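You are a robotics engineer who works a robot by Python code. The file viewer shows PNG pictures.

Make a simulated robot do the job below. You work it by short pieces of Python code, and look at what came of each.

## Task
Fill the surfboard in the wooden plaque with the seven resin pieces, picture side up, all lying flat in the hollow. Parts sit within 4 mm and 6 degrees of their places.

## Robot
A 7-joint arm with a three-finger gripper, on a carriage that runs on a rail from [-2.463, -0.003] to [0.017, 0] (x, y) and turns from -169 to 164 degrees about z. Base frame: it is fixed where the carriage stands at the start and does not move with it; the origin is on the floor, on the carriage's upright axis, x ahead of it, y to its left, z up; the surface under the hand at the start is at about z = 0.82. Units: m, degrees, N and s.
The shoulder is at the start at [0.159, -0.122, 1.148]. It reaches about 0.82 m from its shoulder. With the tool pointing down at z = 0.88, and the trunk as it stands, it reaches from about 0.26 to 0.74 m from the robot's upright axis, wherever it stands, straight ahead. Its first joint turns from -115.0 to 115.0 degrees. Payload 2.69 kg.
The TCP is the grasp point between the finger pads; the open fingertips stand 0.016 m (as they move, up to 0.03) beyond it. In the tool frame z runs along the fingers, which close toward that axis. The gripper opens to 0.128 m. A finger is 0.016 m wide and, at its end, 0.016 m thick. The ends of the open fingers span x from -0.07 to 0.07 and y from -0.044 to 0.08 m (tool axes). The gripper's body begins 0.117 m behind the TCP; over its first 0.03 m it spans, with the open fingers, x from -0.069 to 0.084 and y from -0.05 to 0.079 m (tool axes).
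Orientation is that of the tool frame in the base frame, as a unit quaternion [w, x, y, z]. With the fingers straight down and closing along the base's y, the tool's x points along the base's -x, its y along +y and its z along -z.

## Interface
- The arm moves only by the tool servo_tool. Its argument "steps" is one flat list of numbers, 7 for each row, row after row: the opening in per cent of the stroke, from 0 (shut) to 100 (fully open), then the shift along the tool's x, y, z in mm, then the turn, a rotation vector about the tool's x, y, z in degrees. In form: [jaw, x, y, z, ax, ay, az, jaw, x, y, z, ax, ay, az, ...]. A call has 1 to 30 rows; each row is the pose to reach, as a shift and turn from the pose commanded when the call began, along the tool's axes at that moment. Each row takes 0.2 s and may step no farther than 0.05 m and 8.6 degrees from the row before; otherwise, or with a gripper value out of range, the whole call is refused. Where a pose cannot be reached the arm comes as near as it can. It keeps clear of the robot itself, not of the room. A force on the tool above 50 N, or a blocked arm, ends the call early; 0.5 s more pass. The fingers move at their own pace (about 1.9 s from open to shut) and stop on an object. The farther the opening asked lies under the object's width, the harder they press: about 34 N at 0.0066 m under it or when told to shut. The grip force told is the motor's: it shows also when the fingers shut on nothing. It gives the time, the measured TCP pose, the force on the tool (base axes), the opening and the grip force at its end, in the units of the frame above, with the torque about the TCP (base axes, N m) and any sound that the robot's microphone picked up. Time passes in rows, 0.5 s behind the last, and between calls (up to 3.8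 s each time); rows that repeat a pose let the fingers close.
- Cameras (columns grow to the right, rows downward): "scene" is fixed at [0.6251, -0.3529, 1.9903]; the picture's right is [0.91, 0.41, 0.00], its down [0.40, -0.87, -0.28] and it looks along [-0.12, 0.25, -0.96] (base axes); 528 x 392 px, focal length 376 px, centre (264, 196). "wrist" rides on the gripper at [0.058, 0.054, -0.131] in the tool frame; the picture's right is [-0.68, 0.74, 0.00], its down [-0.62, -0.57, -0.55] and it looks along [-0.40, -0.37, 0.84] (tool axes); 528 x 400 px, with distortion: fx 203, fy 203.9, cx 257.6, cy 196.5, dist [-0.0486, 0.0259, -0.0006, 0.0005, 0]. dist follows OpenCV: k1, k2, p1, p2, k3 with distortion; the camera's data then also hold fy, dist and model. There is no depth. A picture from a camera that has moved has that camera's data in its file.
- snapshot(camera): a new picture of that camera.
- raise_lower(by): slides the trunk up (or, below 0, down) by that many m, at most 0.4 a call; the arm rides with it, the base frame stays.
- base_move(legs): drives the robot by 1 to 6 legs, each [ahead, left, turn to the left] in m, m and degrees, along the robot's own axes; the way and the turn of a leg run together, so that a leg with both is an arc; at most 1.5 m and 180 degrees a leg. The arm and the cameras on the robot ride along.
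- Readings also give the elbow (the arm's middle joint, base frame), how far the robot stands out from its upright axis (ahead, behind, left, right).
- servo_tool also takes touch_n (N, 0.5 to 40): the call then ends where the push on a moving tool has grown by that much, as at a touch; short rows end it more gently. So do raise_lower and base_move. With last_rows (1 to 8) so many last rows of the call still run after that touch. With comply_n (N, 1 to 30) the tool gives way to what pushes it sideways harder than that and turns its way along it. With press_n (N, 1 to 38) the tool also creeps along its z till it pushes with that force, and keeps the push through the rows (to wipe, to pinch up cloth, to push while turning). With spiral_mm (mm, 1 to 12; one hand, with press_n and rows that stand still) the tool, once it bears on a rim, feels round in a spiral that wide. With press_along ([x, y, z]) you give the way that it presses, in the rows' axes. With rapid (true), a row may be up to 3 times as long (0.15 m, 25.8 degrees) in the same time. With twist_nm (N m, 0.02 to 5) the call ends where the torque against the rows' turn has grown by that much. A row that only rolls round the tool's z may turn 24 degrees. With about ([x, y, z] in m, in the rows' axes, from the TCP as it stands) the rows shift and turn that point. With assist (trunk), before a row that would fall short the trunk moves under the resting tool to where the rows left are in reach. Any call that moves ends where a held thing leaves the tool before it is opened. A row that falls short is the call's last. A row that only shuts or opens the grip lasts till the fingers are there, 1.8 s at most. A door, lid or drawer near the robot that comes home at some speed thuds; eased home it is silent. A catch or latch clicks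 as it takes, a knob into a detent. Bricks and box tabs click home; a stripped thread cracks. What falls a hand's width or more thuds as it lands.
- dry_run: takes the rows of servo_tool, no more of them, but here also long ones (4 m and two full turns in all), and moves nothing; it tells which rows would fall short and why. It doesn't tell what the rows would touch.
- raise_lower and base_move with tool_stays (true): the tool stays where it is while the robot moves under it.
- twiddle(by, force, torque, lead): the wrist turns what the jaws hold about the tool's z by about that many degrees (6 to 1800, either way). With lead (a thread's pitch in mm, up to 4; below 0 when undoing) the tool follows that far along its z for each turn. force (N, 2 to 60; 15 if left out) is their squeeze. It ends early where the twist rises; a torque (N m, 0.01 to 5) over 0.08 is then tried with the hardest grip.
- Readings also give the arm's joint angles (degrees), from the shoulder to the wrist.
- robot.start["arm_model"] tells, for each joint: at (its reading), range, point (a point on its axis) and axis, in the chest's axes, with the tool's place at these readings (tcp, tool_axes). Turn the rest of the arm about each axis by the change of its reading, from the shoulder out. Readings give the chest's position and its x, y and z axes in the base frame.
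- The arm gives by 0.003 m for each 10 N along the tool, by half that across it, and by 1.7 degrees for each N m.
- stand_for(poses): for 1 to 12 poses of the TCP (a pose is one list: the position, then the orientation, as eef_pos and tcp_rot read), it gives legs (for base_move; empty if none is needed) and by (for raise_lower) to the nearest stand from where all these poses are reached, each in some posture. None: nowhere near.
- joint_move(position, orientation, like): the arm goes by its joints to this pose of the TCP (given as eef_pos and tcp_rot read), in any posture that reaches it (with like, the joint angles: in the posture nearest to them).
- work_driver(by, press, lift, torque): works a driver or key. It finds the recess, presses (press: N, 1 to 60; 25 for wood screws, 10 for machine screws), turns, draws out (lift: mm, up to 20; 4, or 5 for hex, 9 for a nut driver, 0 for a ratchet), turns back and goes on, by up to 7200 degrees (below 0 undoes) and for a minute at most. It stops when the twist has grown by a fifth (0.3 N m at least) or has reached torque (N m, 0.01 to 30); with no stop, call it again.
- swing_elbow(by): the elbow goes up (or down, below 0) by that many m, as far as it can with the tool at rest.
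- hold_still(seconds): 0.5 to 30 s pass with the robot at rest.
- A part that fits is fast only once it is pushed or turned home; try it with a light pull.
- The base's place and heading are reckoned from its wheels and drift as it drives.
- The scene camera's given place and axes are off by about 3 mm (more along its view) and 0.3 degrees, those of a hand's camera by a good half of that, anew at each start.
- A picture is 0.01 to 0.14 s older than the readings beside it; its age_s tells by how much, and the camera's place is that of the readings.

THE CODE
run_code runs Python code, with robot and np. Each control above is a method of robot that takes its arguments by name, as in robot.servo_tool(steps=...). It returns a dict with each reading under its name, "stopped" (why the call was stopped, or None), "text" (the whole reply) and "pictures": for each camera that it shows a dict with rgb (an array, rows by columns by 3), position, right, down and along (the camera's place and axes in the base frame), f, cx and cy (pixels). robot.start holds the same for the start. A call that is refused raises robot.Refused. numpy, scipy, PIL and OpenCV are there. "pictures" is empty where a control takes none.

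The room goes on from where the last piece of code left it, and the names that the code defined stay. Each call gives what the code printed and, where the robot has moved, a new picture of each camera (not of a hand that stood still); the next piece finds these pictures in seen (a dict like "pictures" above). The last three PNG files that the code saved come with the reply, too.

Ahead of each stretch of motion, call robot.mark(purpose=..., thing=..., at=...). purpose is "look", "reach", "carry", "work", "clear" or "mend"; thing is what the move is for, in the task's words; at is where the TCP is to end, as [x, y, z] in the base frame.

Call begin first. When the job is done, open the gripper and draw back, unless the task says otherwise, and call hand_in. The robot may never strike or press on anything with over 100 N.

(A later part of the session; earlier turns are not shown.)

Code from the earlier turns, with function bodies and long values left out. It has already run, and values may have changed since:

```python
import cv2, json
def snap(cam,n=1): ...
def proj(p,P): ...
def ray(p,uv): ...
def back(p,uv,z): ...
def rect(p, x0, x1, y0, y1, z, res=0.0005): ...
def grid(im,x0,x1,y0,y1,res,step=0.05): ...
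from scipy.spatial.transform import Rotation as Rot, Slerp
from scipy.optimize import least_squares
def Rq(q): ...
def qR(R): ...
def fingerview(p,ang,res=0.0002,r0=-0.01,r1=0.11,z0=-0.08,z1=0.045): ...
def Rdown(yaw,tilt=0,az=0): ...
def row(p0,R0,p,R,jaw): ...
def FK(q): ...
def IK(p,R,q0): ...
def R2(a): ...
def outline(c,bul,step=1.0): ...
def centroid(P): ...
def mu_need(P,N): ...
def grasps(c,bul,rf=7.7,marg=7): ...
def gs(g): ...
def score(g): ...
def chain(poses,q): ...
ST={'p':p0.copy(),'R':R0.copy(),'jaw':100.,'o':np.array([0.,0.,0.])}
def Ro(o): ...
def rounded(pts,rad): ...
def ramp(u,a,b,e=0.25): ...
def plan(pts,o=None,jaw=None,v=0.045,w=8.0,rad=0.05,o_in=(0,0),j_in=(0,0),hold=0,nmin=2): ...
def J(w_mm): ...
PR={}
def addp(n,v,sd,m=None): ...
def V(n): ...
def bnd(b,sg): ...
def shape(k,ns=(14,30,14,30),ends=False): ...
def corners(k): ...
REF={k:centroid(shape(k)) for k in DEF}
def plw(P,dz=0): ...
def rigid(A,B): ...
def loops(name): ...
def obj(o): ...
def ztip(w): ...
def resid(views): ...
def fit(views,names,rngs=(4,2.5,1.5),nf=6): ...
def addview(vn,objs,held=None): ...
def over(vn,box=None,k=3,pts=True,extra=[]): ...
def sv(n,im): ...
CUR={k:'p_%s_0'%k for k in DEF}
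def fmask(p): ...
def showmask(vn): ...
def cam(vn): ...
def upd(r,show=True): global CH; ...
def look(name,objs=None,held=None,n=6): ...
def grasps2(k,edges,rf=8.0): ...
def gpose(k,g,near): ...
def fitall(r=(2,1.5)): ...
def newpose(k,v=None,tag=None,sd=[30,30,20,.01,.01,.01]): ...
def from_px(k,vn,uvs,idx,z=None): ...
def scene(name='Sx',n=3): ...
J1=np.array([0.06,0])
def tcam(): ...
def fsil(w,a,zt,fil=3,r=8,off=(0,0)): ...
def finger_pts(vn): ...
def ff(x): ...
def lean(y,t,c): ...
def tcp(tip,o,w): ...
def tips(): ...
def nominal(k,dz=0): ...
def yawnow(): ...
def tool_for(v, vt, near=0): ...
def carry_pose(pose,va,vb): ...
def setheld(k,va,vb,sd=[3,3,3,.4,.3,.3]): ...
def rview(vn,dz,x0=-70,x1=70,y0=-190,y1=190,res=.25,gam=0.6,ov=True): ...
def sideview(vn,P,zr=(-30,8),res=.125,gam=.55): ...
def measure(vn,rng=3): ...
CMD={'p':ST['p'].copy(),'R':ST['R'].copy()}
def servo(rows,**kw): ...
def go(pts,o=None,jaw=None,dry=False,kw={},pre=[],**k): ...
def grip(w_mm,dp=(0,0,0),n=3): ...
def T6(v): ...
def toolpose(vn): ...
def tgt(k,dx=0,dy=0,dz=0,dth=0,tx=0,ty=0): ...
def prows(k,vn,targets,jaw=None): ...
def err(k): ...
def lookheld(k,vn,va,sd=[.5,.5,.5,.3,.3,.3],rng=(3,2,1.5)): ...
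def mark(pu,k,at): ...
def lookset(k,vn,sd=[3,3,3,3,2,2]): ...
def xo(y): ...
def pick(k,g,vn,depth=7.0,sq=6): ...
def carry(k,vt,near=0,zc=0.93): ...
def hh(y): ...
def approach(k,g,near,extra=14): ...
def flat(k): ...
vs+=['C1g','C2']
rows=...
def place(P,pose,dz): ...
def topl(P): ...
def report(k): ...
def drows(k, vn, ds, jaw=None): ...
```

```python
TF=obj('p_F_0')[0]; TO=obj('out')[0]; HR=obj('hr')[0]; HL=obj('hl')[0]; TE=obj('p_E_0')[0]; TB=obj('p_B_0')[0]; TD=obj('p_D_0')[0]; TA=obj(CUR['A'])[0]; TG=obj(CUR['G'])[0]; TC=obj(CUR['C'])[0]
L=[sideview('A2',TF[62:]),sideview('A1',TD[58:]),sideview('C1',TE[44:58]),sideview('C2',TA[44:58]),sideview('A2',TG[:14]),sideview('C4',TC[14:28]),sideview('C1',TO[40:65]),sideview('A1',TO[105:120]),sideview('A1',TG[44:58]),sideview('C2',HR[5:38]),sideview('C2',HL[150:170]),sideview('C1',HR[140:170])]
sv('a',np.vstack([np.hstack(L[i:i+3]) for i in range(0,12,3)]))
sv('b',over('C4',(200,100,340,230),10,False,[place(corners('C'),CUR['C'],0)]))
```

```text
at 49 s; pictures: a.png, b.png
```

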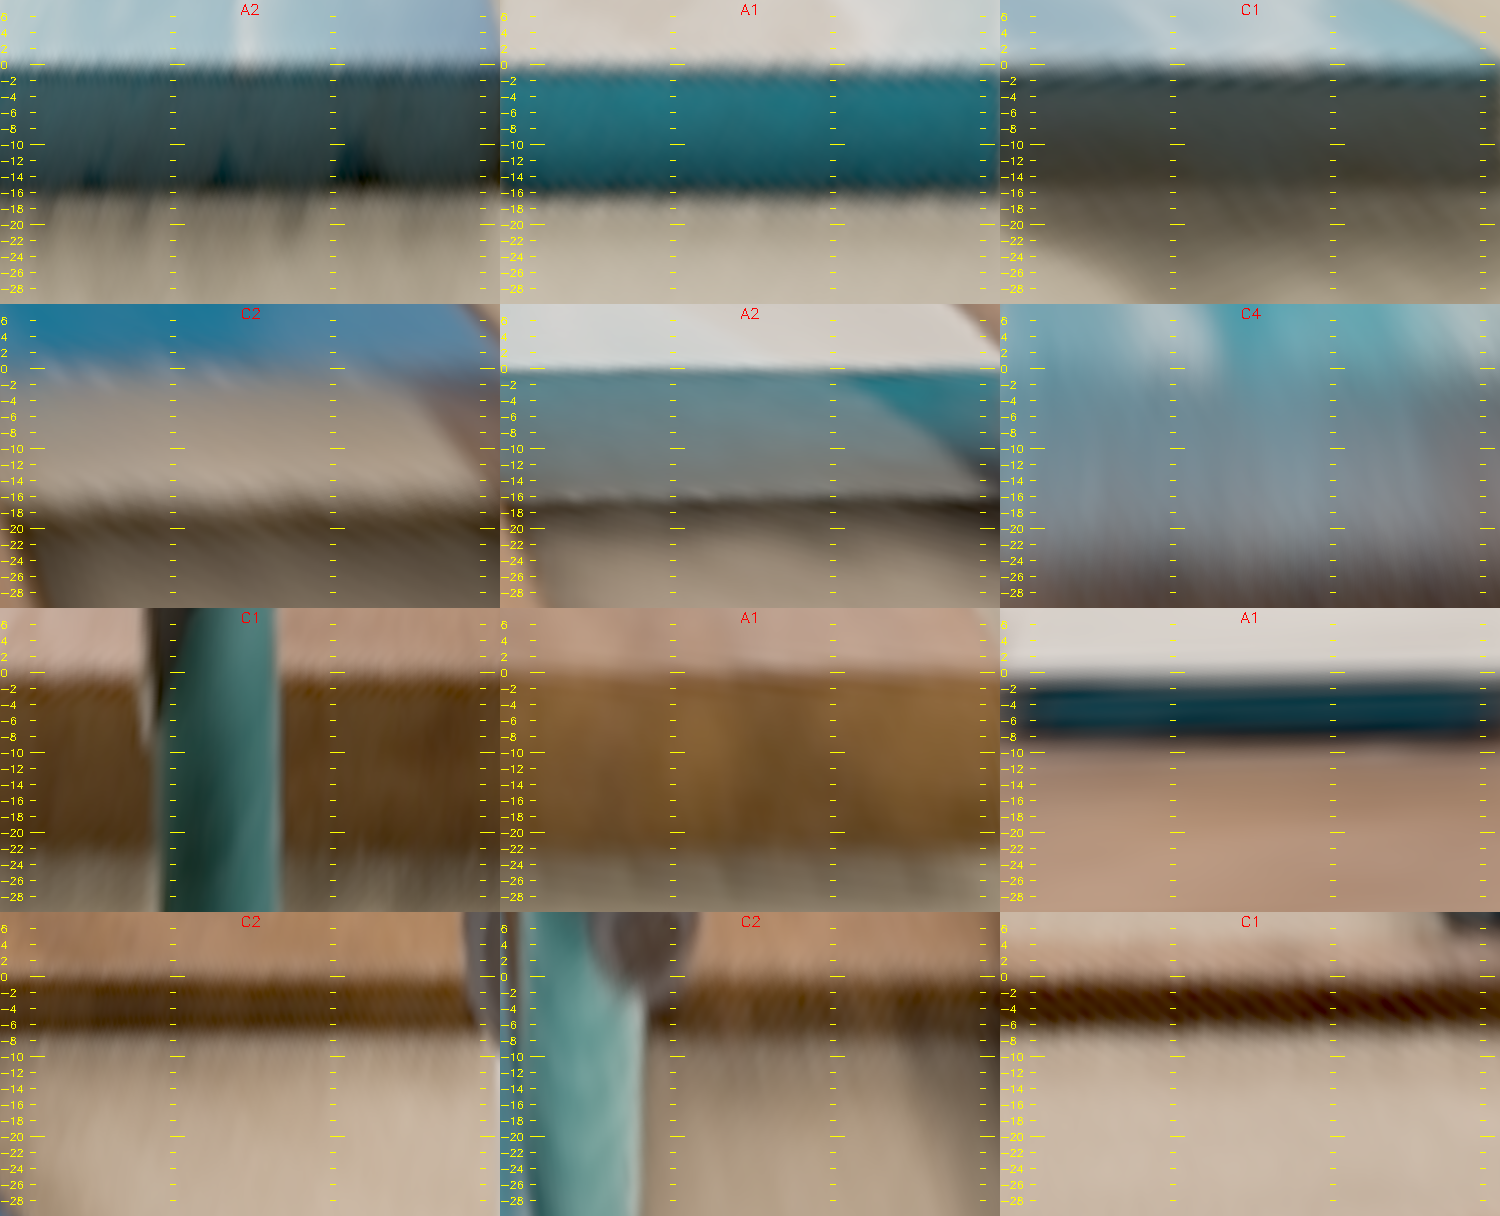

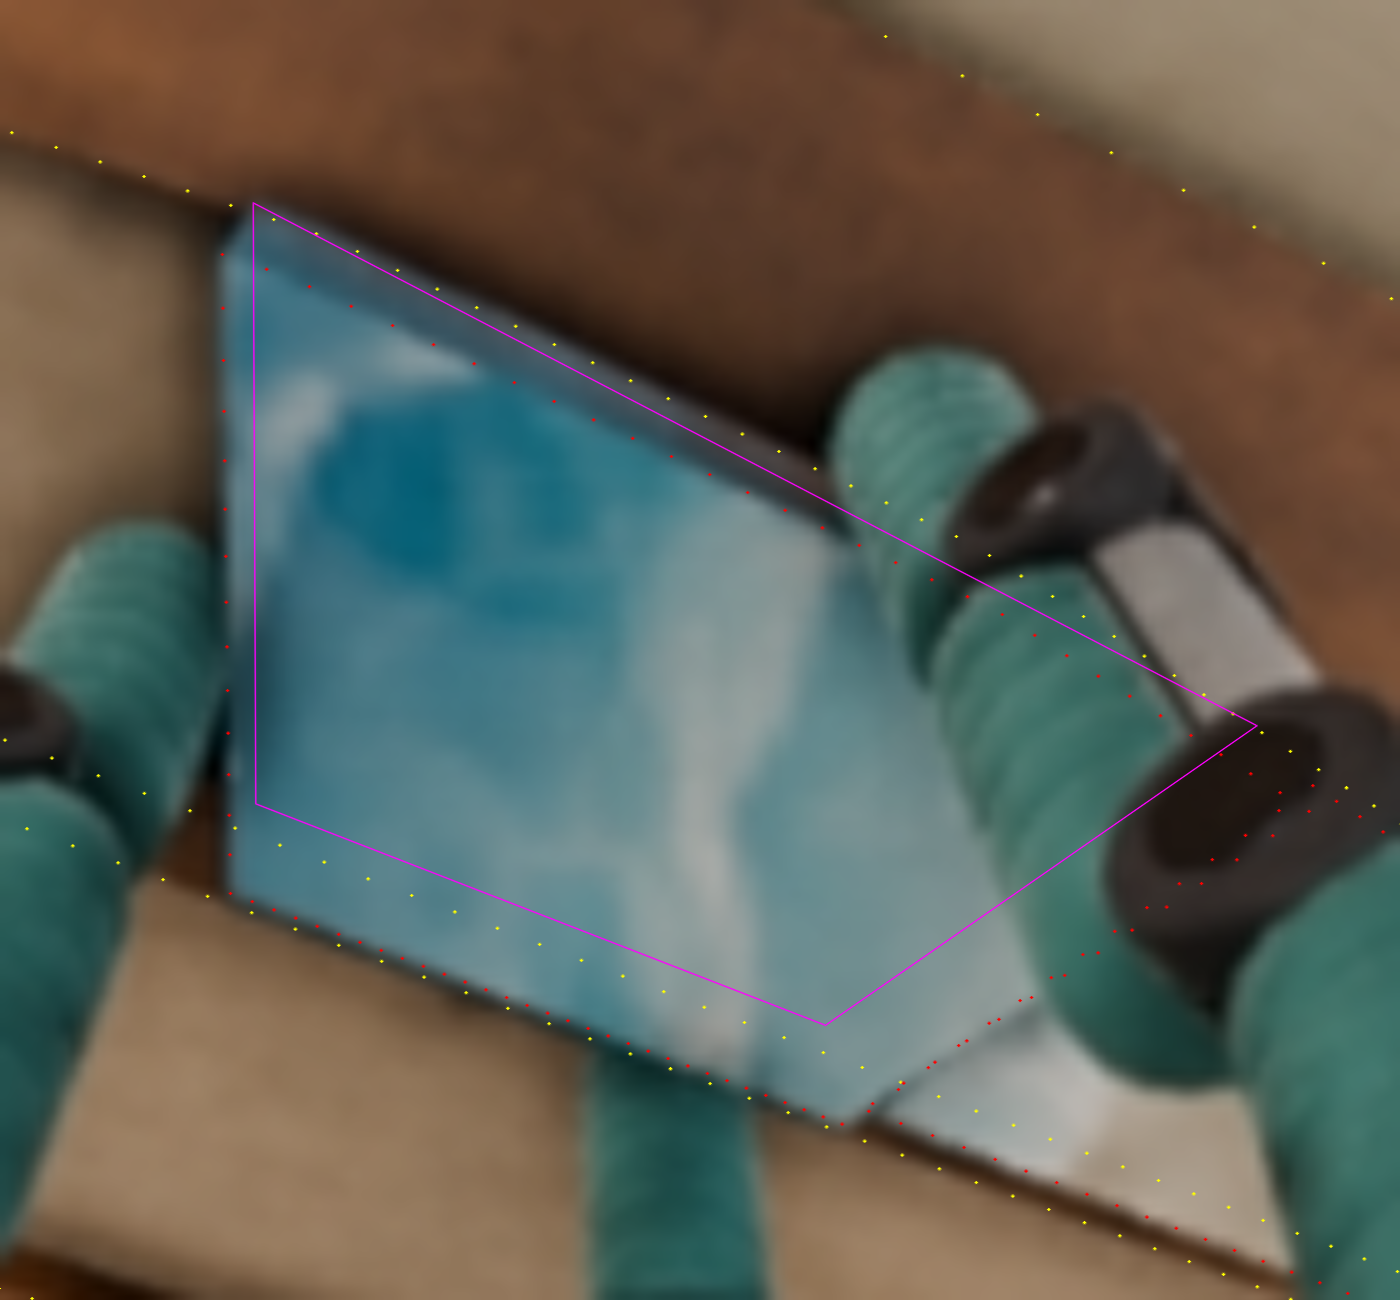

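```python
servo(drows('C','C4',[(.6,0,1.1),(1.4,0,1.6),(2.0,0,1.6),(2.4,0,1.6)]),touch_n=7)
lookheld('C','C5','C4'); report('C')
```

```text
t 49.9 p [0.4604, -0.072, 0.8809] yaw 67.96 zax [-0.0803 -0.0132 -0.9967] F [1.1, -0.4, -1.5] T [-0.02, 0.0, -0.01] w 0.0604 gf 19.3 q [56.1, -66.6, 26.1, 111.5, -14.4, 54.9, -72.3] stop None
    {"joints allow a turn about the tool's z of": [240.0, -100.0]}
    fused [460.4 -71.5 881.5] dev [[0.0, -0.5, -0.6], [1.1, 0.4, 0.3], [-1.1, 0.0, 0.2]]
    meas-cmd [-1.3 -0.  -2.6] [-0.18 -0.21  0.01]
fit n 451 med 0.094
fit n 449 med 0.084
fit n 448 med 0.08
fit n 448 med 0.082
view [-0.02  0.6   0.45  0.    0.05 -0.01] slip [ 0.04  0.01 -0.07  0.    0.01 -0.  ]
C off its place (x,y,deg,z,tilts) [-0.27 -1.66 -0.12  5.39 -4.82 -0.3 ]
corners (x,y,z over rim,gap) [[-4.7, 9.0, -2.5, 0.9], [-55.5, -9.3, 1.8, 0.0], [-50.1, 89.4, 1.1, 0.6], [-4.6, 69.1, -2.7, 0.8]]
tips [[-62.5, 46.3, 9.5], [3.0, 54.1, 4.2], [-23.0, -6.7, 6.9]]
at 50 s; pictures: scene, wrist
```

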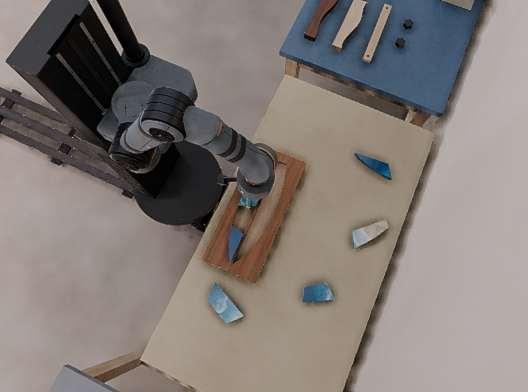

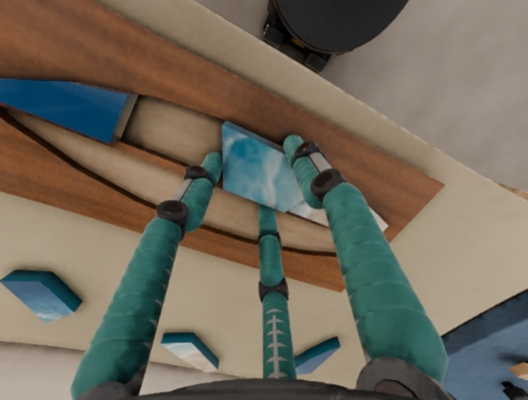

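```python
servo(drows('C','C5',[(.4,0.2,-.4,.1,1),(.6,.4,-1.2,.1,2.4),(.6,.6,-2.2,.1,3.7),(.5,.8,-3.2,.1,4.6),(.5,1.0,-4.0,.1,4.8)]),touch_n=6)
lookheld('C','C6','C5'); report('C')
```

```text
t 51.4 p [0.4594, -0.0714, 0.8775] yaw 68.08 zax [-0.0027 -0.0067 -1.    ] F [-4.1, 0.1, -0.7] T [0.02, 0.05, 0.01] w 0.0604 gf 20.1 q [58.7, -70.2, 24.1, 116.1, -12.8, 46.6, -68.4] stop None
    {"joints allow a turn about the tool's z of": [240.0, -100.0]}
    fused [459.  -71.4 878.1] dev [[0.4, -0.0, -0.6], [0.6, -0.1, 0.6], [-1.0, 0.1, 0.0]]
    meas-cmd [ 0.7 -0.9 -1. ] [ 0.2   0.25 -0.  ]
fit n 416 med 0.08
fit n 412 med 0.074
fit n 409 med 0.074
fit n 409 med 0.073
view [-0.12  0.44  0.49  0.12  0.   -0.05] slip [-0.04 -0.02 -0.05  0.06  0.1  -0.03]
C off its place (x,y,deg,z,tilts) [ 0.82 -1.82 -0.07  1.37 -0.39 -0.11]
corners (x,y,z over rim,gap) [[-3.5, 8.8, -4.5, -0.3], [-54.4, -9.5, -4.1, 1.0], [-49.1, 89.2, -4.3, 1.6], [-3.5, 69.0, -4.6, -0.4]]
tips [[-61.7, 46.5, 3.4], [4.0, 54.4, 3.1], [-22.0, -6.4, 3.6]]
at 51 s; pictures: scene, wrist
```

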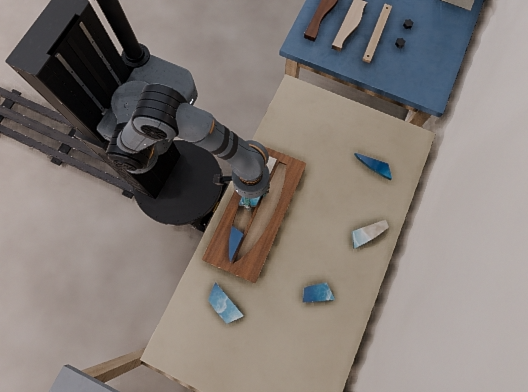

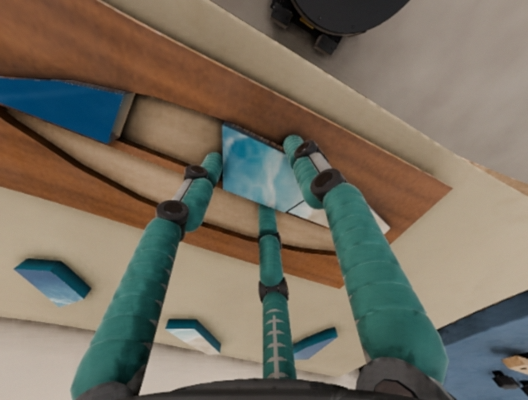

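```python
servo(drows('C','C6',[(-.5,1,-.2),(-.7,2.2,-.4),(-.7,3.2,-.5),(-.7,4.0,-.6)]),touch_n=7)
lookheld('C','C7','C6'); report('C'); sv('a',over('C7',(200,100,400,250),7,False))
```

```text
t 52.4 p [0.4575, -0.068, 0.8779] yaw 68.40 zax [-0.0005 -0.01   -0.9999] F [-0.2, -1.8, -0.4] T [-0.02, 0.05, 0.06] w 0.0604 gf 19.2 q [58.5, -70.8, 24.0, 116.6, -12.8, 46.1, -67.4] stop None
    {"joints allow a turn about the tool's z of": [240.0, -100.0]}
    fused [457.2 -67.6 877.3] dev [[0.3, -0.4, 0.6], [0.3, 0.3, -0.5], [-0.6, 0.1, -0.1]]
    meas-cmd [-0.7 -0.6 -0.6] [-0.    0.1   0.15]
fit n 404 med 0.09
fit n 415 med 0.071
fit n 411 med 0.075
fit n 411 med 0.076
view [-0.34  0.98  0.8  -0.11 -0.02  0.06] slip [-0.06 -0.01  0.01 -0.06 -0.06  0.04]
C off its place (x,y,deg,z,tilts) [ 0.36  2.23 -0.01  0.82 -0.19 -0.07]
corners (x,y,z over rim,gap) [[-3.9, 12.9, -4.9, 0.1], [-54.8, -5.5, -4.7, 1.0], [-49.6, 93.2, -4.9, 0.5], [-3.9, 73.1, -5.0, 0.1]]
tips [[-63.4, 50.2, 2.5], [2.2, 58.3, 2.3], [-23.6, -2.6, 2.9]]
at 52 s; pictures: scene, wrist, a.png
```

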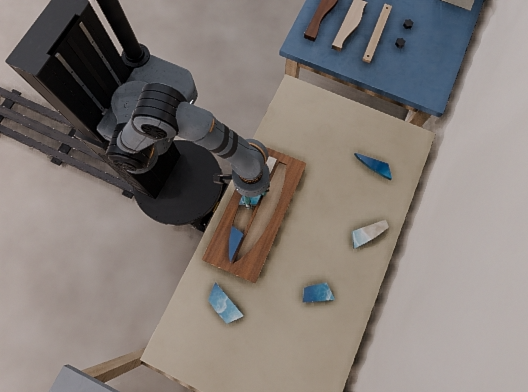

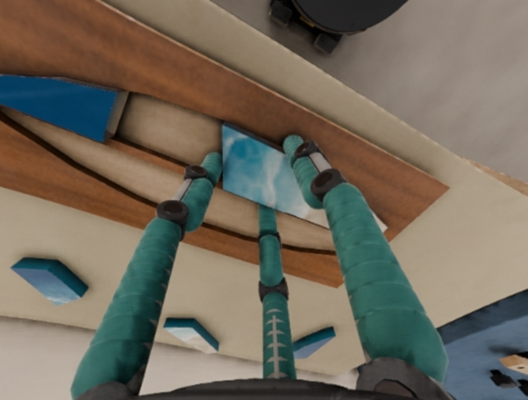

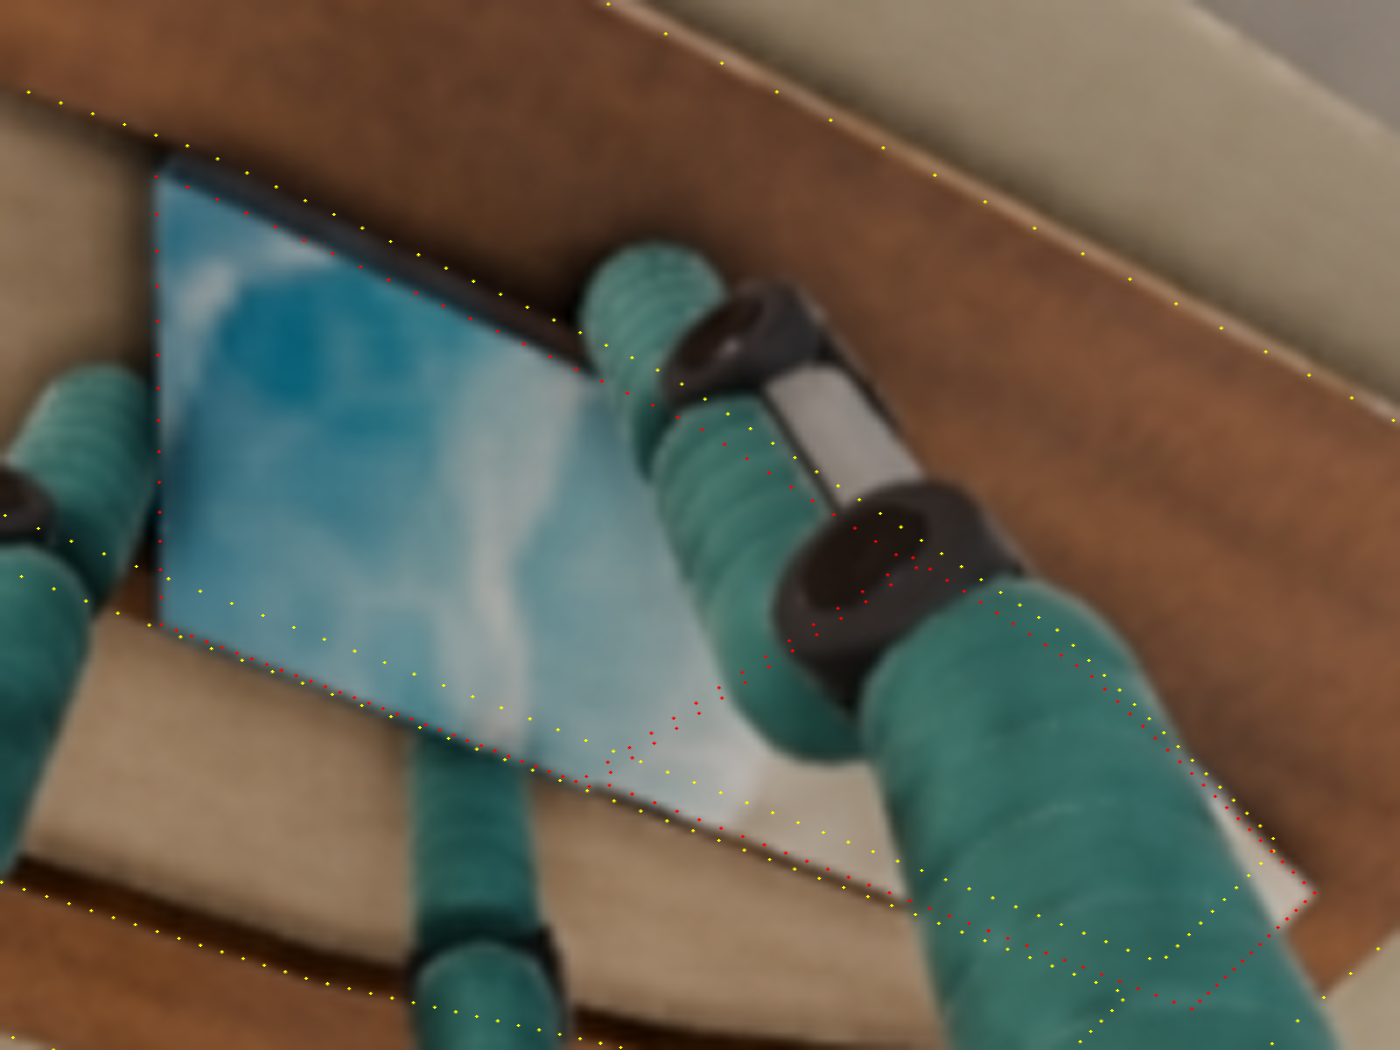

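```python
mark('clear','C',ST['p']+[0,0,0.04])
grip(69,n=2)
lookset('C','C8',[3,3,3,1,.1,.1]); flat('C')
def hookpose(mid,az,t,w,near):
    # mid: midpoint of the two hooking fingertips; the third finger and the lean point along az
    y=near+(az-90-near+60)%120-60; d=R2(az)[:,0]; o=np.array([y,t*d[0],t*d[1]]); R=Ro(o)
    e=np.r_[d*np.cos(np.radians(t)),np.sin(np.radians(t))]
    return np.array(mid)/1000+(e*(w/2+8)/2-R[:,2]*ztip(w))/1000,o
cw=place(corners('E'),CUR['E'],0); ce=place(centroid(shape('E'))[None],CUR['E'],0)[0]; print(cw.round(1),ce.round(1))
az=-3; d=np.r_[R2(az)[:,0],0]; wE=26; mid=cw[3]+np.r_[R2(-7)[:,0],0]*(-11.5+12)
p1,o1=hookpose(mid+[0,0,32],az,28,wE,25); p2,_=hookpose(mid+[0,0,8],az,28,wE,25); print(p1,o1,np.linalg.norm((p1-0.28*Ro(o1)[:,2])[:2]-J1))
mark('reach','E',p2)
go([np.r_[ST['p'][:2],0.925],np.r_[p1[:2],0.925],p1],o=o1,jaw=J(wE),o_in=(0.03,0.02),j_in=(0.035,0.02))
look('E1'); fit(['E1'],['v_E1',CUR['E']],(5,3,1.5)); print(V(CUR['E']).round(1),V('v_E1').round(2),tips().round(1))
sv('a',over('E1'))
```

```text
t 53.2 p [0.4587, -0.0668, 0.8774] yaw 68.40 zax [-0.0005 -0.01   -0.9999] F [0.4, 0.2, 0.7] T [0.01, 0.02, 0.01] w 0.0682 gf 0.1 q [58.4, -70.8, 24.0, 116.5, -12.8, 46.1, -67.3] stop None
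    {'mean force': [-0.42, -0.83, -0.2], "joints allow a turn about the tool's z of": [240.0, -100.0]}
    fused [458.7 -66.2 876.9] dev [[0.0, -0.6, 0.5], [1.1, 0.9, -1.1], [-1.1, -0.3, 0.6]]
    meas-cmd [ 1.2  1.2 -0.6] [0.04 0.02 0.12]
fit n 417 med 0.083
view [-0.2   0.57 -0.03 -0.02 -0.02  0.01]
C off its place (x,y,deg,z,tilts) [ 0.36  2.01 -0.06  0.17 -0.2  -0.07]
[[ 729.5 -299.   821.5]
 [ 716.4 -258.3  821.5]
 [ 771.5 -216.4  821.5]
 [ 812.7 -251.4  821.5]] [ 759.2 -256.2  821.5]
[ 0.80851218 -0.2512033   0.88463108] [27.         27.96162697 -1.46540677] 0.663837042050523
t 56.2 p [0.8077, -0.2529, 0.8847] yaw 24.02 zax [ 0.4687 -0.0309 -0.8828] F [0.2, 0.4, -0.1] T [0.01, 0.0, -0.01] w 0.0256 gf 0.0 q [34.2, -16.5, 66.1, 36.8, -7.2, 58.5, -64.2] stop None
    {"joints allow a turn about the tool's z of": [250.0, -110.0]}
    fused [ 807.9 -252.5  885.5] dev [[-0.2, -0.4, -0.8], [0.5, 0.6, 0.2], [-0.3, -0.1, 0.6]]
    meas-cmd [-0.6 -1.2  0.9] [-0.41  0.01 -0.09]
fit n 106 med 0.078
[ 763.2 -253.5  -60.4   -0.    -0.     0. ] [-0.22  0.24 -0.11 -0.02 -0.03 -0.02] [[ 813.6 -234.9  854.3]
 [ 840.1 -254.3  869.1]
 [ 811.6 -270.9  854.6]]
at 56 s; pictures: scene, wrist, a.png
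```

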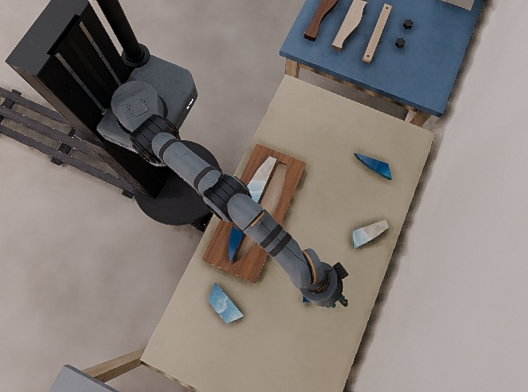

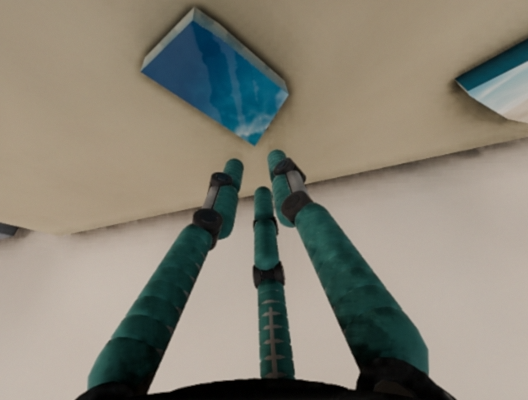

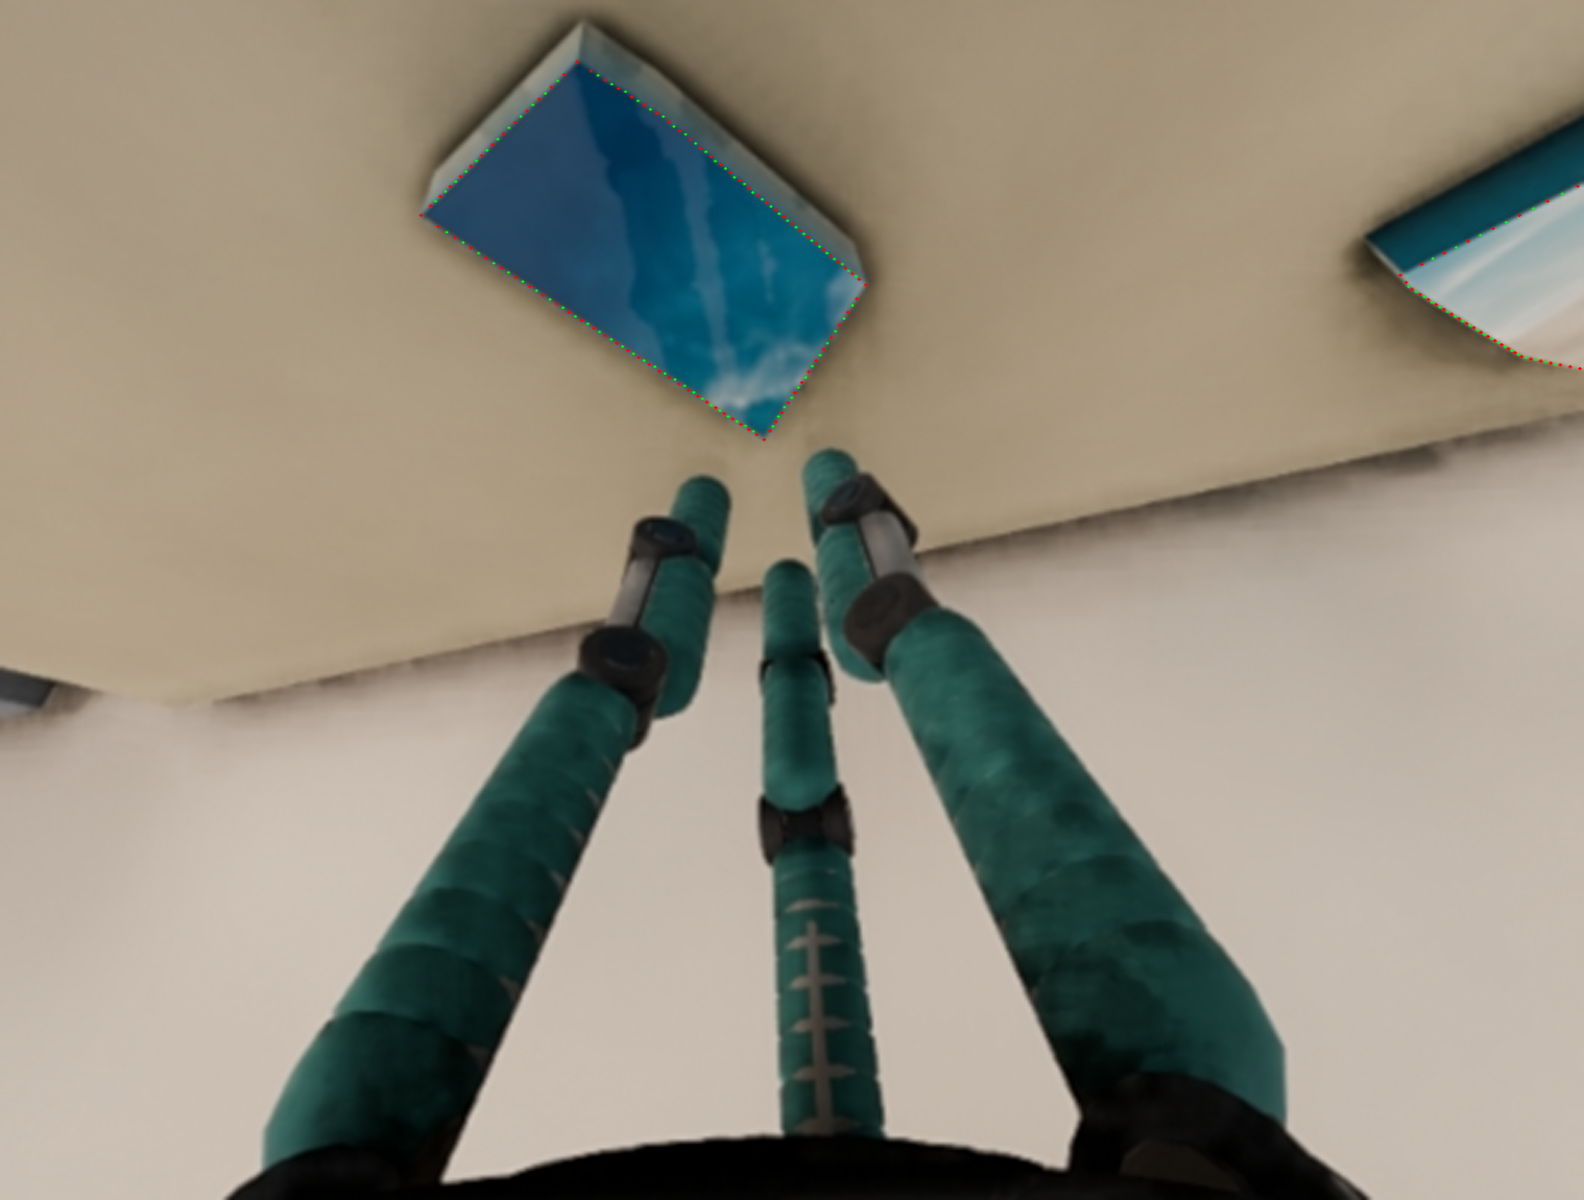

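```python
vs+=['E1']
def hookrows(keys,w,near):
    rows=[]
    for mid_,az_,t_ in keys:
        p,o=hookpose(mid_,az_,t_,w,near); rows.append(row(CMD['p'],CMD['R'],p,Ro(o),J(w)))
    return rows,o,p
def drag(k,mid,az,t0,move,t1,w,near,daz=0,n=12):
    keys=[(mid+[0,0,z],az,t0) for z in(26,17,10)]
    for f in ramp(np.arange(1,n+1)/n,0,1,0.3): keys.append((mid+np.r_[np.array(move)*f,7.5-1.5*f],az+daz*f,t0+(t1-t0)*f))
    rows,o,p=hookrows(keys,w,near); d=robot.dry_run(steps=[float(x) for r in rows for x in r])['text']; print(d); assert 'every' in d
    mark('work',k,p); r=servo(rows); ST['o']=o
    v=V(CUR[k]).copy(); return v
v=drag('E',mid,az,28,(-122,3),10,wE,25)
v[:2]+=[-112,3]; newpose('E',v)
look('E2'); fit(['E2'],[CUR['E']],(8,5,3,1.5)); print(V(CUR['E']).round(1),tips().round(1))
sv('a',over('E2',k=2))
```

```text
every row is in reach
t 59.5 p [0.6963, -0.2494, 0.8577] yaw 26.57 zax [ 0.1715 -0.0061 -0.9852] F [0.1, 0.6, 0.8] T [0.0, 0.02, -0.04] w 0.0256 gf 0.2 q [40.4, -23.2, 57.6, 54.9, -15.7, 67.9, -64.1] stop None
    {"joints allow a turn about the tool's z of": [250.0, -110.0]}
    fused [ 695.8 -249.   858.3] dev [[0.5, -0.4, -0.6], [-0.0, 0.2, -0.1], [-0.5, 0.1, 0.6]]
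    meas-cmd [-0.6 -0.3 -0.3] [ 0.09  0.04 -0.02]
fit n 115 med 0.375
[ 650.8 -254.   -52.1   -0.    -0.     0. ] [[ 691.6 -230.7  827.3]
 [ 721.4 -250.4  832.6]
 [ 689.7 -266.7  827.2]]
at 60 s; pictures: scene, wrist, a.png
```

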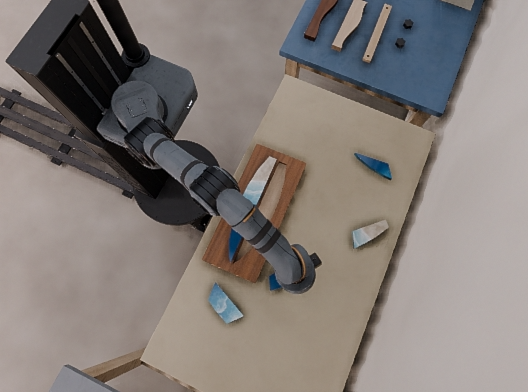

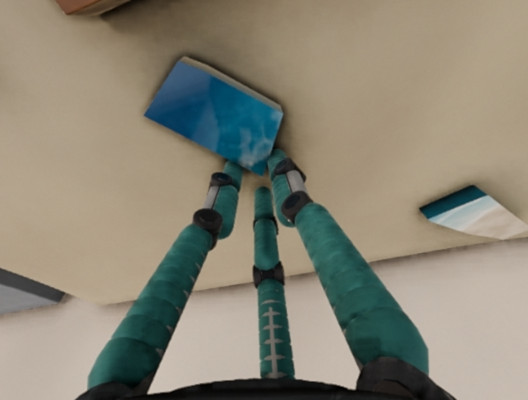

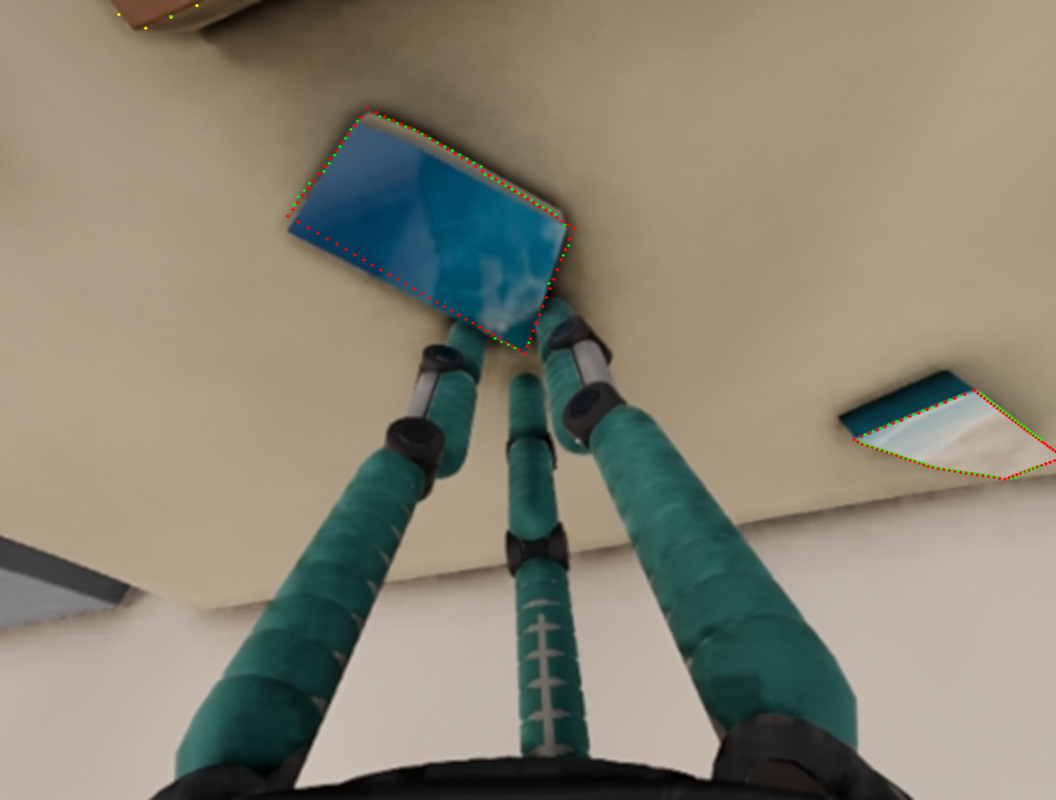

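```python
addp(CUR['E'],from_px('E','E2',np.array([(289,230),(361,122),(567,224),(524,352)])/2-.25,[0,1,2,3]),[30,30,20,.01,.01,.01])
fit(['E2'],[CUR['E'],'v_E2'],(2,1.5)); print(V(CUR['E']).round(1))
G_=grasps2('E',(1,3,3)); gE=max(G_,key=lambda g:g['m']); print(gs(gE),gE['Q'].round(1))
def regrasp(k,g,near,extra=16,back_=(0.004,0)):
    c,y=gpose(k,g,near); wg=2*(g['R']-8); ph=tcp(c+[0,0,0.029],y,wg+extra); print(c,y,np.linalg.norm(c[:2]-J1))
    mark('reach',k,tcp(c+[0,0,0.009],y,wg))
    go([np.r_[ST['p'][:2]+back_,0.885],ph],o=y,jaw=J(wg+extra),v=0.018,rad=0.015,o_in=(0.012,0.0),j_in=(0.012,0.01))
regrasp('E',gE,40,18)
look('E3'); vs+=['E3']
fit(['E3'],['v_E3',CUR['E']],(3,2))
vs+=['C8']
fitall((2,1.5)); print(V(CUR['E']).round(2),V('v_E3').round(2),V('cuts').round(2)); err('G'); err('A'); err('C')
sv('a',over('E3',k=2))
```

```text
E [ 651.7 -255.6] -49.1 err 0.9
fit n 138 med 0.13
[ 652.4 -256.9  -49.2   -0.    -0.     0. ]
e(1, 3, 3) c=[-17.6 -38.3] R=42.6 a=180.0 m=11 dev=60 off=9 mu=0.05 [[-60.1 -38.2]
 [  3.7 -75.2]
 [  3.7  -1.4]]
[ 0.6558329  -0.26706093  0.82149811] 40.76767908582593 0.6529459258231668
t 61.2 p [0.6563, -0.2681, 0.8785] yaw 40.49 zax [ 0.0063  0.0002 -1.    ] F [0.2, 0.4, -0.3] T [0.0, -0.03, -0.02] w 0.0874 gf 0.1 q [35.3, -14.4, 59.6, 44.8, -26.3, 89.9, -87.9] stop None
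    {"joints allow a turn about the tool's z of": [280.0, -80.0]}
    fused [ 655.7 -267.8  877.8] dev [[0.6, -0.3, 0.7], [-0.1, 0.6, -1.1], [-0.6, -0.3, 0.4]]
    meas-cmd [-0.2 -0.7  1. ] [ 0.08 -0.3  -0.27]
fit n 160 med 0.089
fit n 6130 med 0.079
z [821.44  16.01  23.89   5.7 ]
pl [ 486.19 -102.54    1.31]
rect [ 87.87 207.27 177.4    3.86]
cl [0.47 1.01]
mount [-1.32 -0.63  1.23 -0.03  0.41 -0.03]
intr [ 0.07 -0.06 -0.52]
[ 652.22 -256.44  -48.8     0.      0.     -0.  ] [-0.1   0.41  0.1  -0.02  0.01 -0.03] [-86.7    0.21  10.16  -0.36  71.22   0.44 -65.9    0.52  64.91  -0.32]
G off its place (x,y,deg,z,tilts) [-0.22  0.4  -0.24  0.06 -0.   -0.  ]
A off its place (x,y,deg,z,tilts) [ 0.45  0.07  0.22  0.09 -0.   -0.  ]
C off its place (x,y,deg,z,tilts) [ 0.47  2.09 -0.05  0.04 -0.    0.  ]
at 61 s; pictures: scene, wrist, a.png
```

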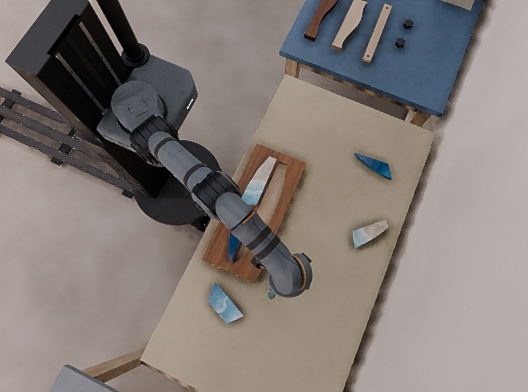

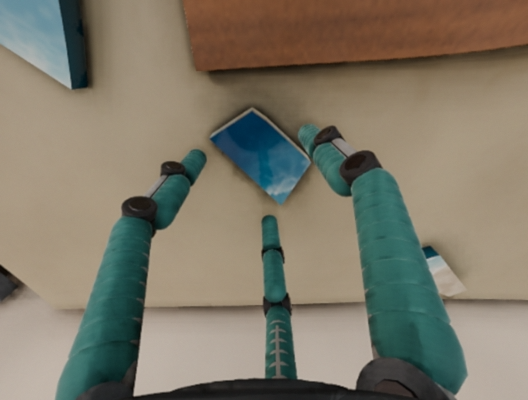

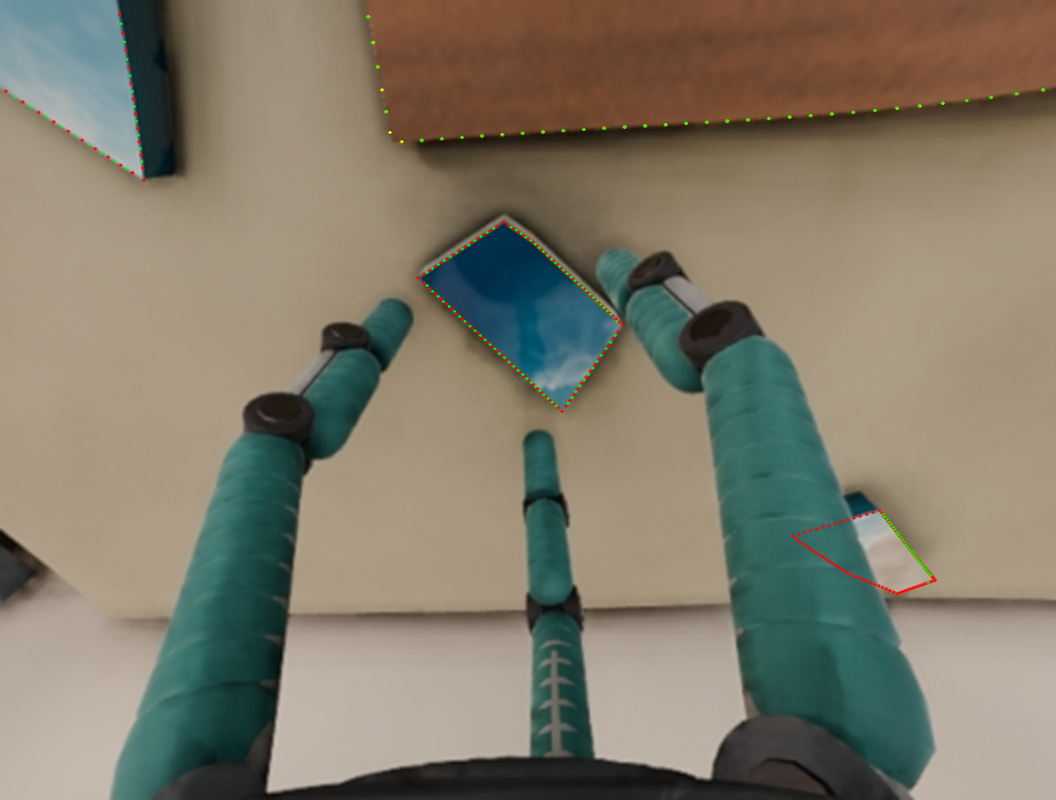

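```python
pick('E',gE,'E3',depth=7.0)
print(gpose('E',gE,40),ST['p'],yawnow(),tips().round(1))
sv('a',over('E3g',(160,70,380,250),5))
```

```text
descend [68.1 -0.4  1.3 18.9 -0.2  0.3 -0.6]
t 62.5 p [0.6554, -0.2677, 0.8599] yaw 41.11 zax [-0.0063 -0.0002 -1.    ] F [0.7, -0.6, -0.6] T [0.03, 0.01, 0.04] w 0.0874 gf 0.0 q [35.6, -15.2, 61.1, 46.2, -25.5, 86.7, -86.6] stop None
    {"joints allow a turn about the tool's z of": [270.0, -80.0]}
    fused [ 655.3 -266.8  859.3] dev [[0.1, -0.9, 0.6], [0.4, 0.7, -0.6], [-0.5, 0.2, 0.1]]
    meas-cmd [ 0.1 -0.5  0.9] [-0.02  0.07 -0.27]
t 63.6 p [0.6555, -0.2674, 0.8599] yaw 41.58 zax [-0.0056 -0.0021 -1.    ] F [-0.2, 1.0, -0.2] T [0.01, 0.02, -0.02] w 0.0684 gf 21.4 q [35.6, -15.2, 61.1, 46.2, -25.5, 86.8, -87.2] stop None
    {'mean force': [-0.09, -0.03, 0.28], "joints allow a turn about the tool's z of": [270.0, -80.0]}
    fused [ 655.3 -266.5  859.2] dev [[0.2, -0.9, 0.7], [0.4, 0.6, -0.9], [-0.6, 0.3, 0.2]]
    meas-cmd [-0.   0.   0.2] [-0.05  0.08  0.32]
expected width 69.2
fit n 141 med 0.086
[ 652.16 -256.43  -48.86    0.      0.     -0.  ] [-0.09  0.2   0.39 -0.02 -0.02  0.04]
(array([ 0.65562897, -0.26661632,  0.82143645]), np.float64(41.09522057326143)) [ 0.65528174 -0.26650386  0.85922654] 41.56112023552845 [[ 627.1 -235.   830.7]
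 [ 696.5 -258.1  830.3]
 [ 641.8 -306.6  830.7]]
at 64 s; pictures: scene, wrist, a.png
```

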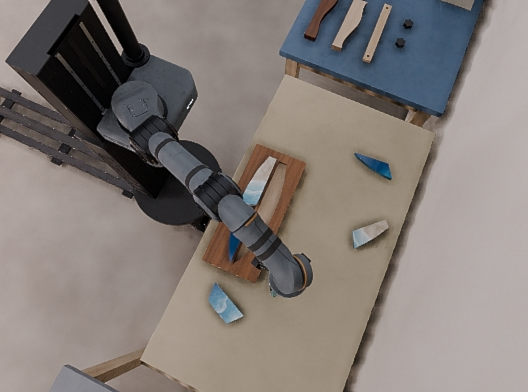

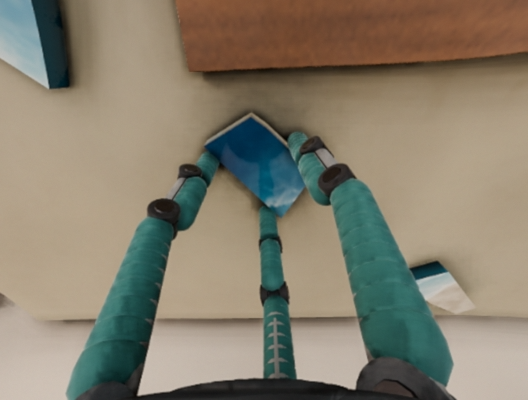

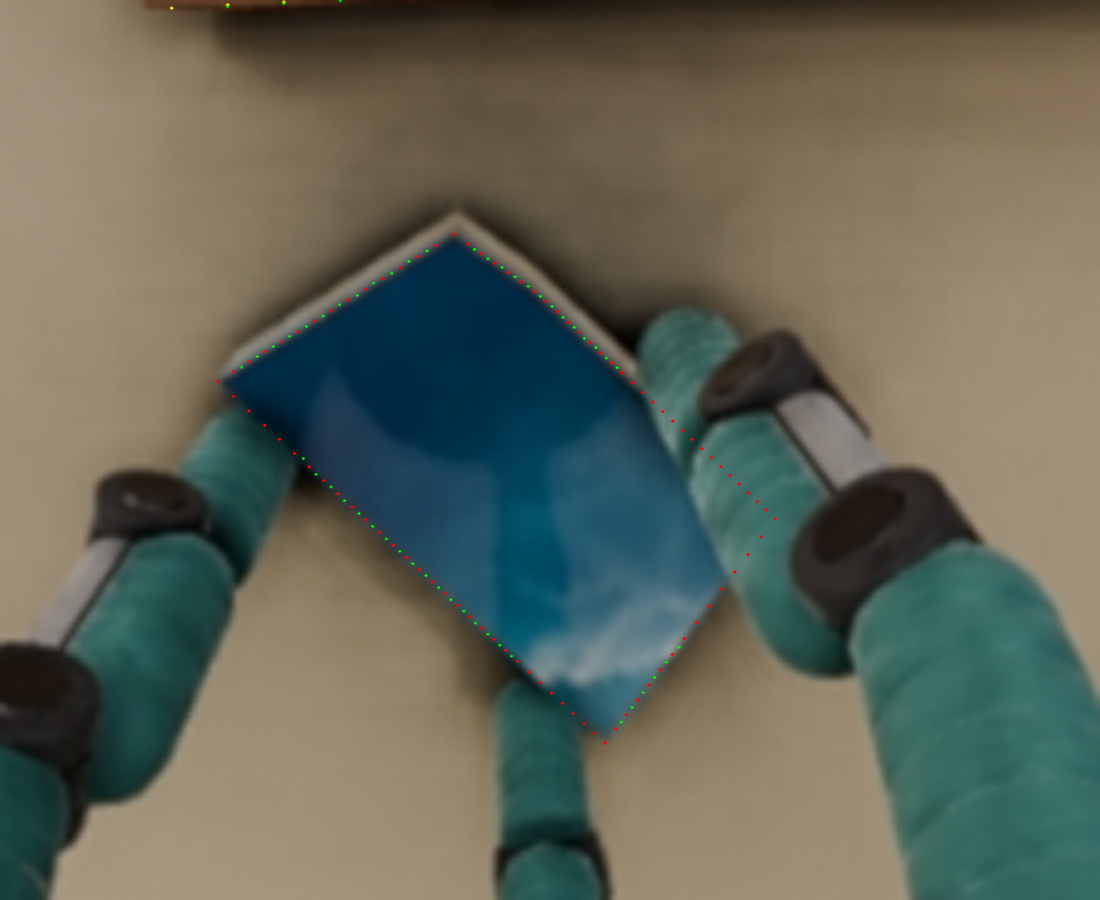

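```python
def carry(k,vn,vt,near=0,zc=0.93):
    tp,tR=toolpose(vn); pa,Ra=T6(V(CUR[k])); pb,Rb=T6(vt); D=Rb@Ra.T; p=pb+D@(tp-pa); R=D@tR
    y0=tool_for(V(CUR[k]),vt,near)[1]
    o=least_squares(lambda o:Rot.from_matrix(Ro(o)@R.T).as_rotvec(),[y0,0,0]).x
    mark('carry',k,tool_for(V(CUR[k]),tgt(k),near)[0])
    return go([np.r_[ST['p'][:2],zc],np.r_[p[:2],zc],p],o=o,o_in=(0.025,0.01),v=0.04)
carry('E','E3g',tgt('E',-.8,1.3,22,0,-4),zc=0.935)
lookheld('E','E4','E3g'); report('E'); sv('a',over('E4'))
```

```text
t 66.0 p [0.4721, -0.1414, 0.898] yaw 91.70 zax [-0.0706 -0.0039 -0.9975] F [-0.6, -0.1, -0.5] T [0.0, -0.04, -0.02] w 0.0684 gf 21.4 q [53.7, -51.5, 23.9, 110.5, -16.0, 58.1, -109.1] stop None
    {"joints allow a turn about the tool's z of": [290.0, -60.0]}
    fused [ 471.6 -140.6  898.3] dev [[0.5, -0.8, -0.3], [0.5, 0.7, 0.4], [-1.0, 0.1, -0.1]]
    meas-cmd [ 0.3 -0.7 -0.1] [ 0.13 -0.07 -0.02]
fit n 284 med 0.088
fit n 287 med 0.091
fit n 282 med 0.082
fit n 284 med 0.083
view [-0.2   0.41  0.41  0.01  0.   -0.01] slip [-0.21 -0.1   0.37 -0.12 -0.09  0.02]
E off its place (x,y,deg,z,tilts) [-0.24  0.8   0.37 21.58 -4.04  0.15]
corners (x,y,z over rim,gap) [[-4.3, -85.2, 14.0, 0.4], [-46.0, -76.7, 17.0, 0.7], [-55.4, -8.2, 17.9, 0.2], [-4.9, 10.5, 14.5, 1.0]]
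tips [[-59.6, -38.0, 27.4], [3.3, -1.1, 22.9], [3.8, -74.2, 22.9]]
at 66 s; pictures: scene, wrist, a.png
```

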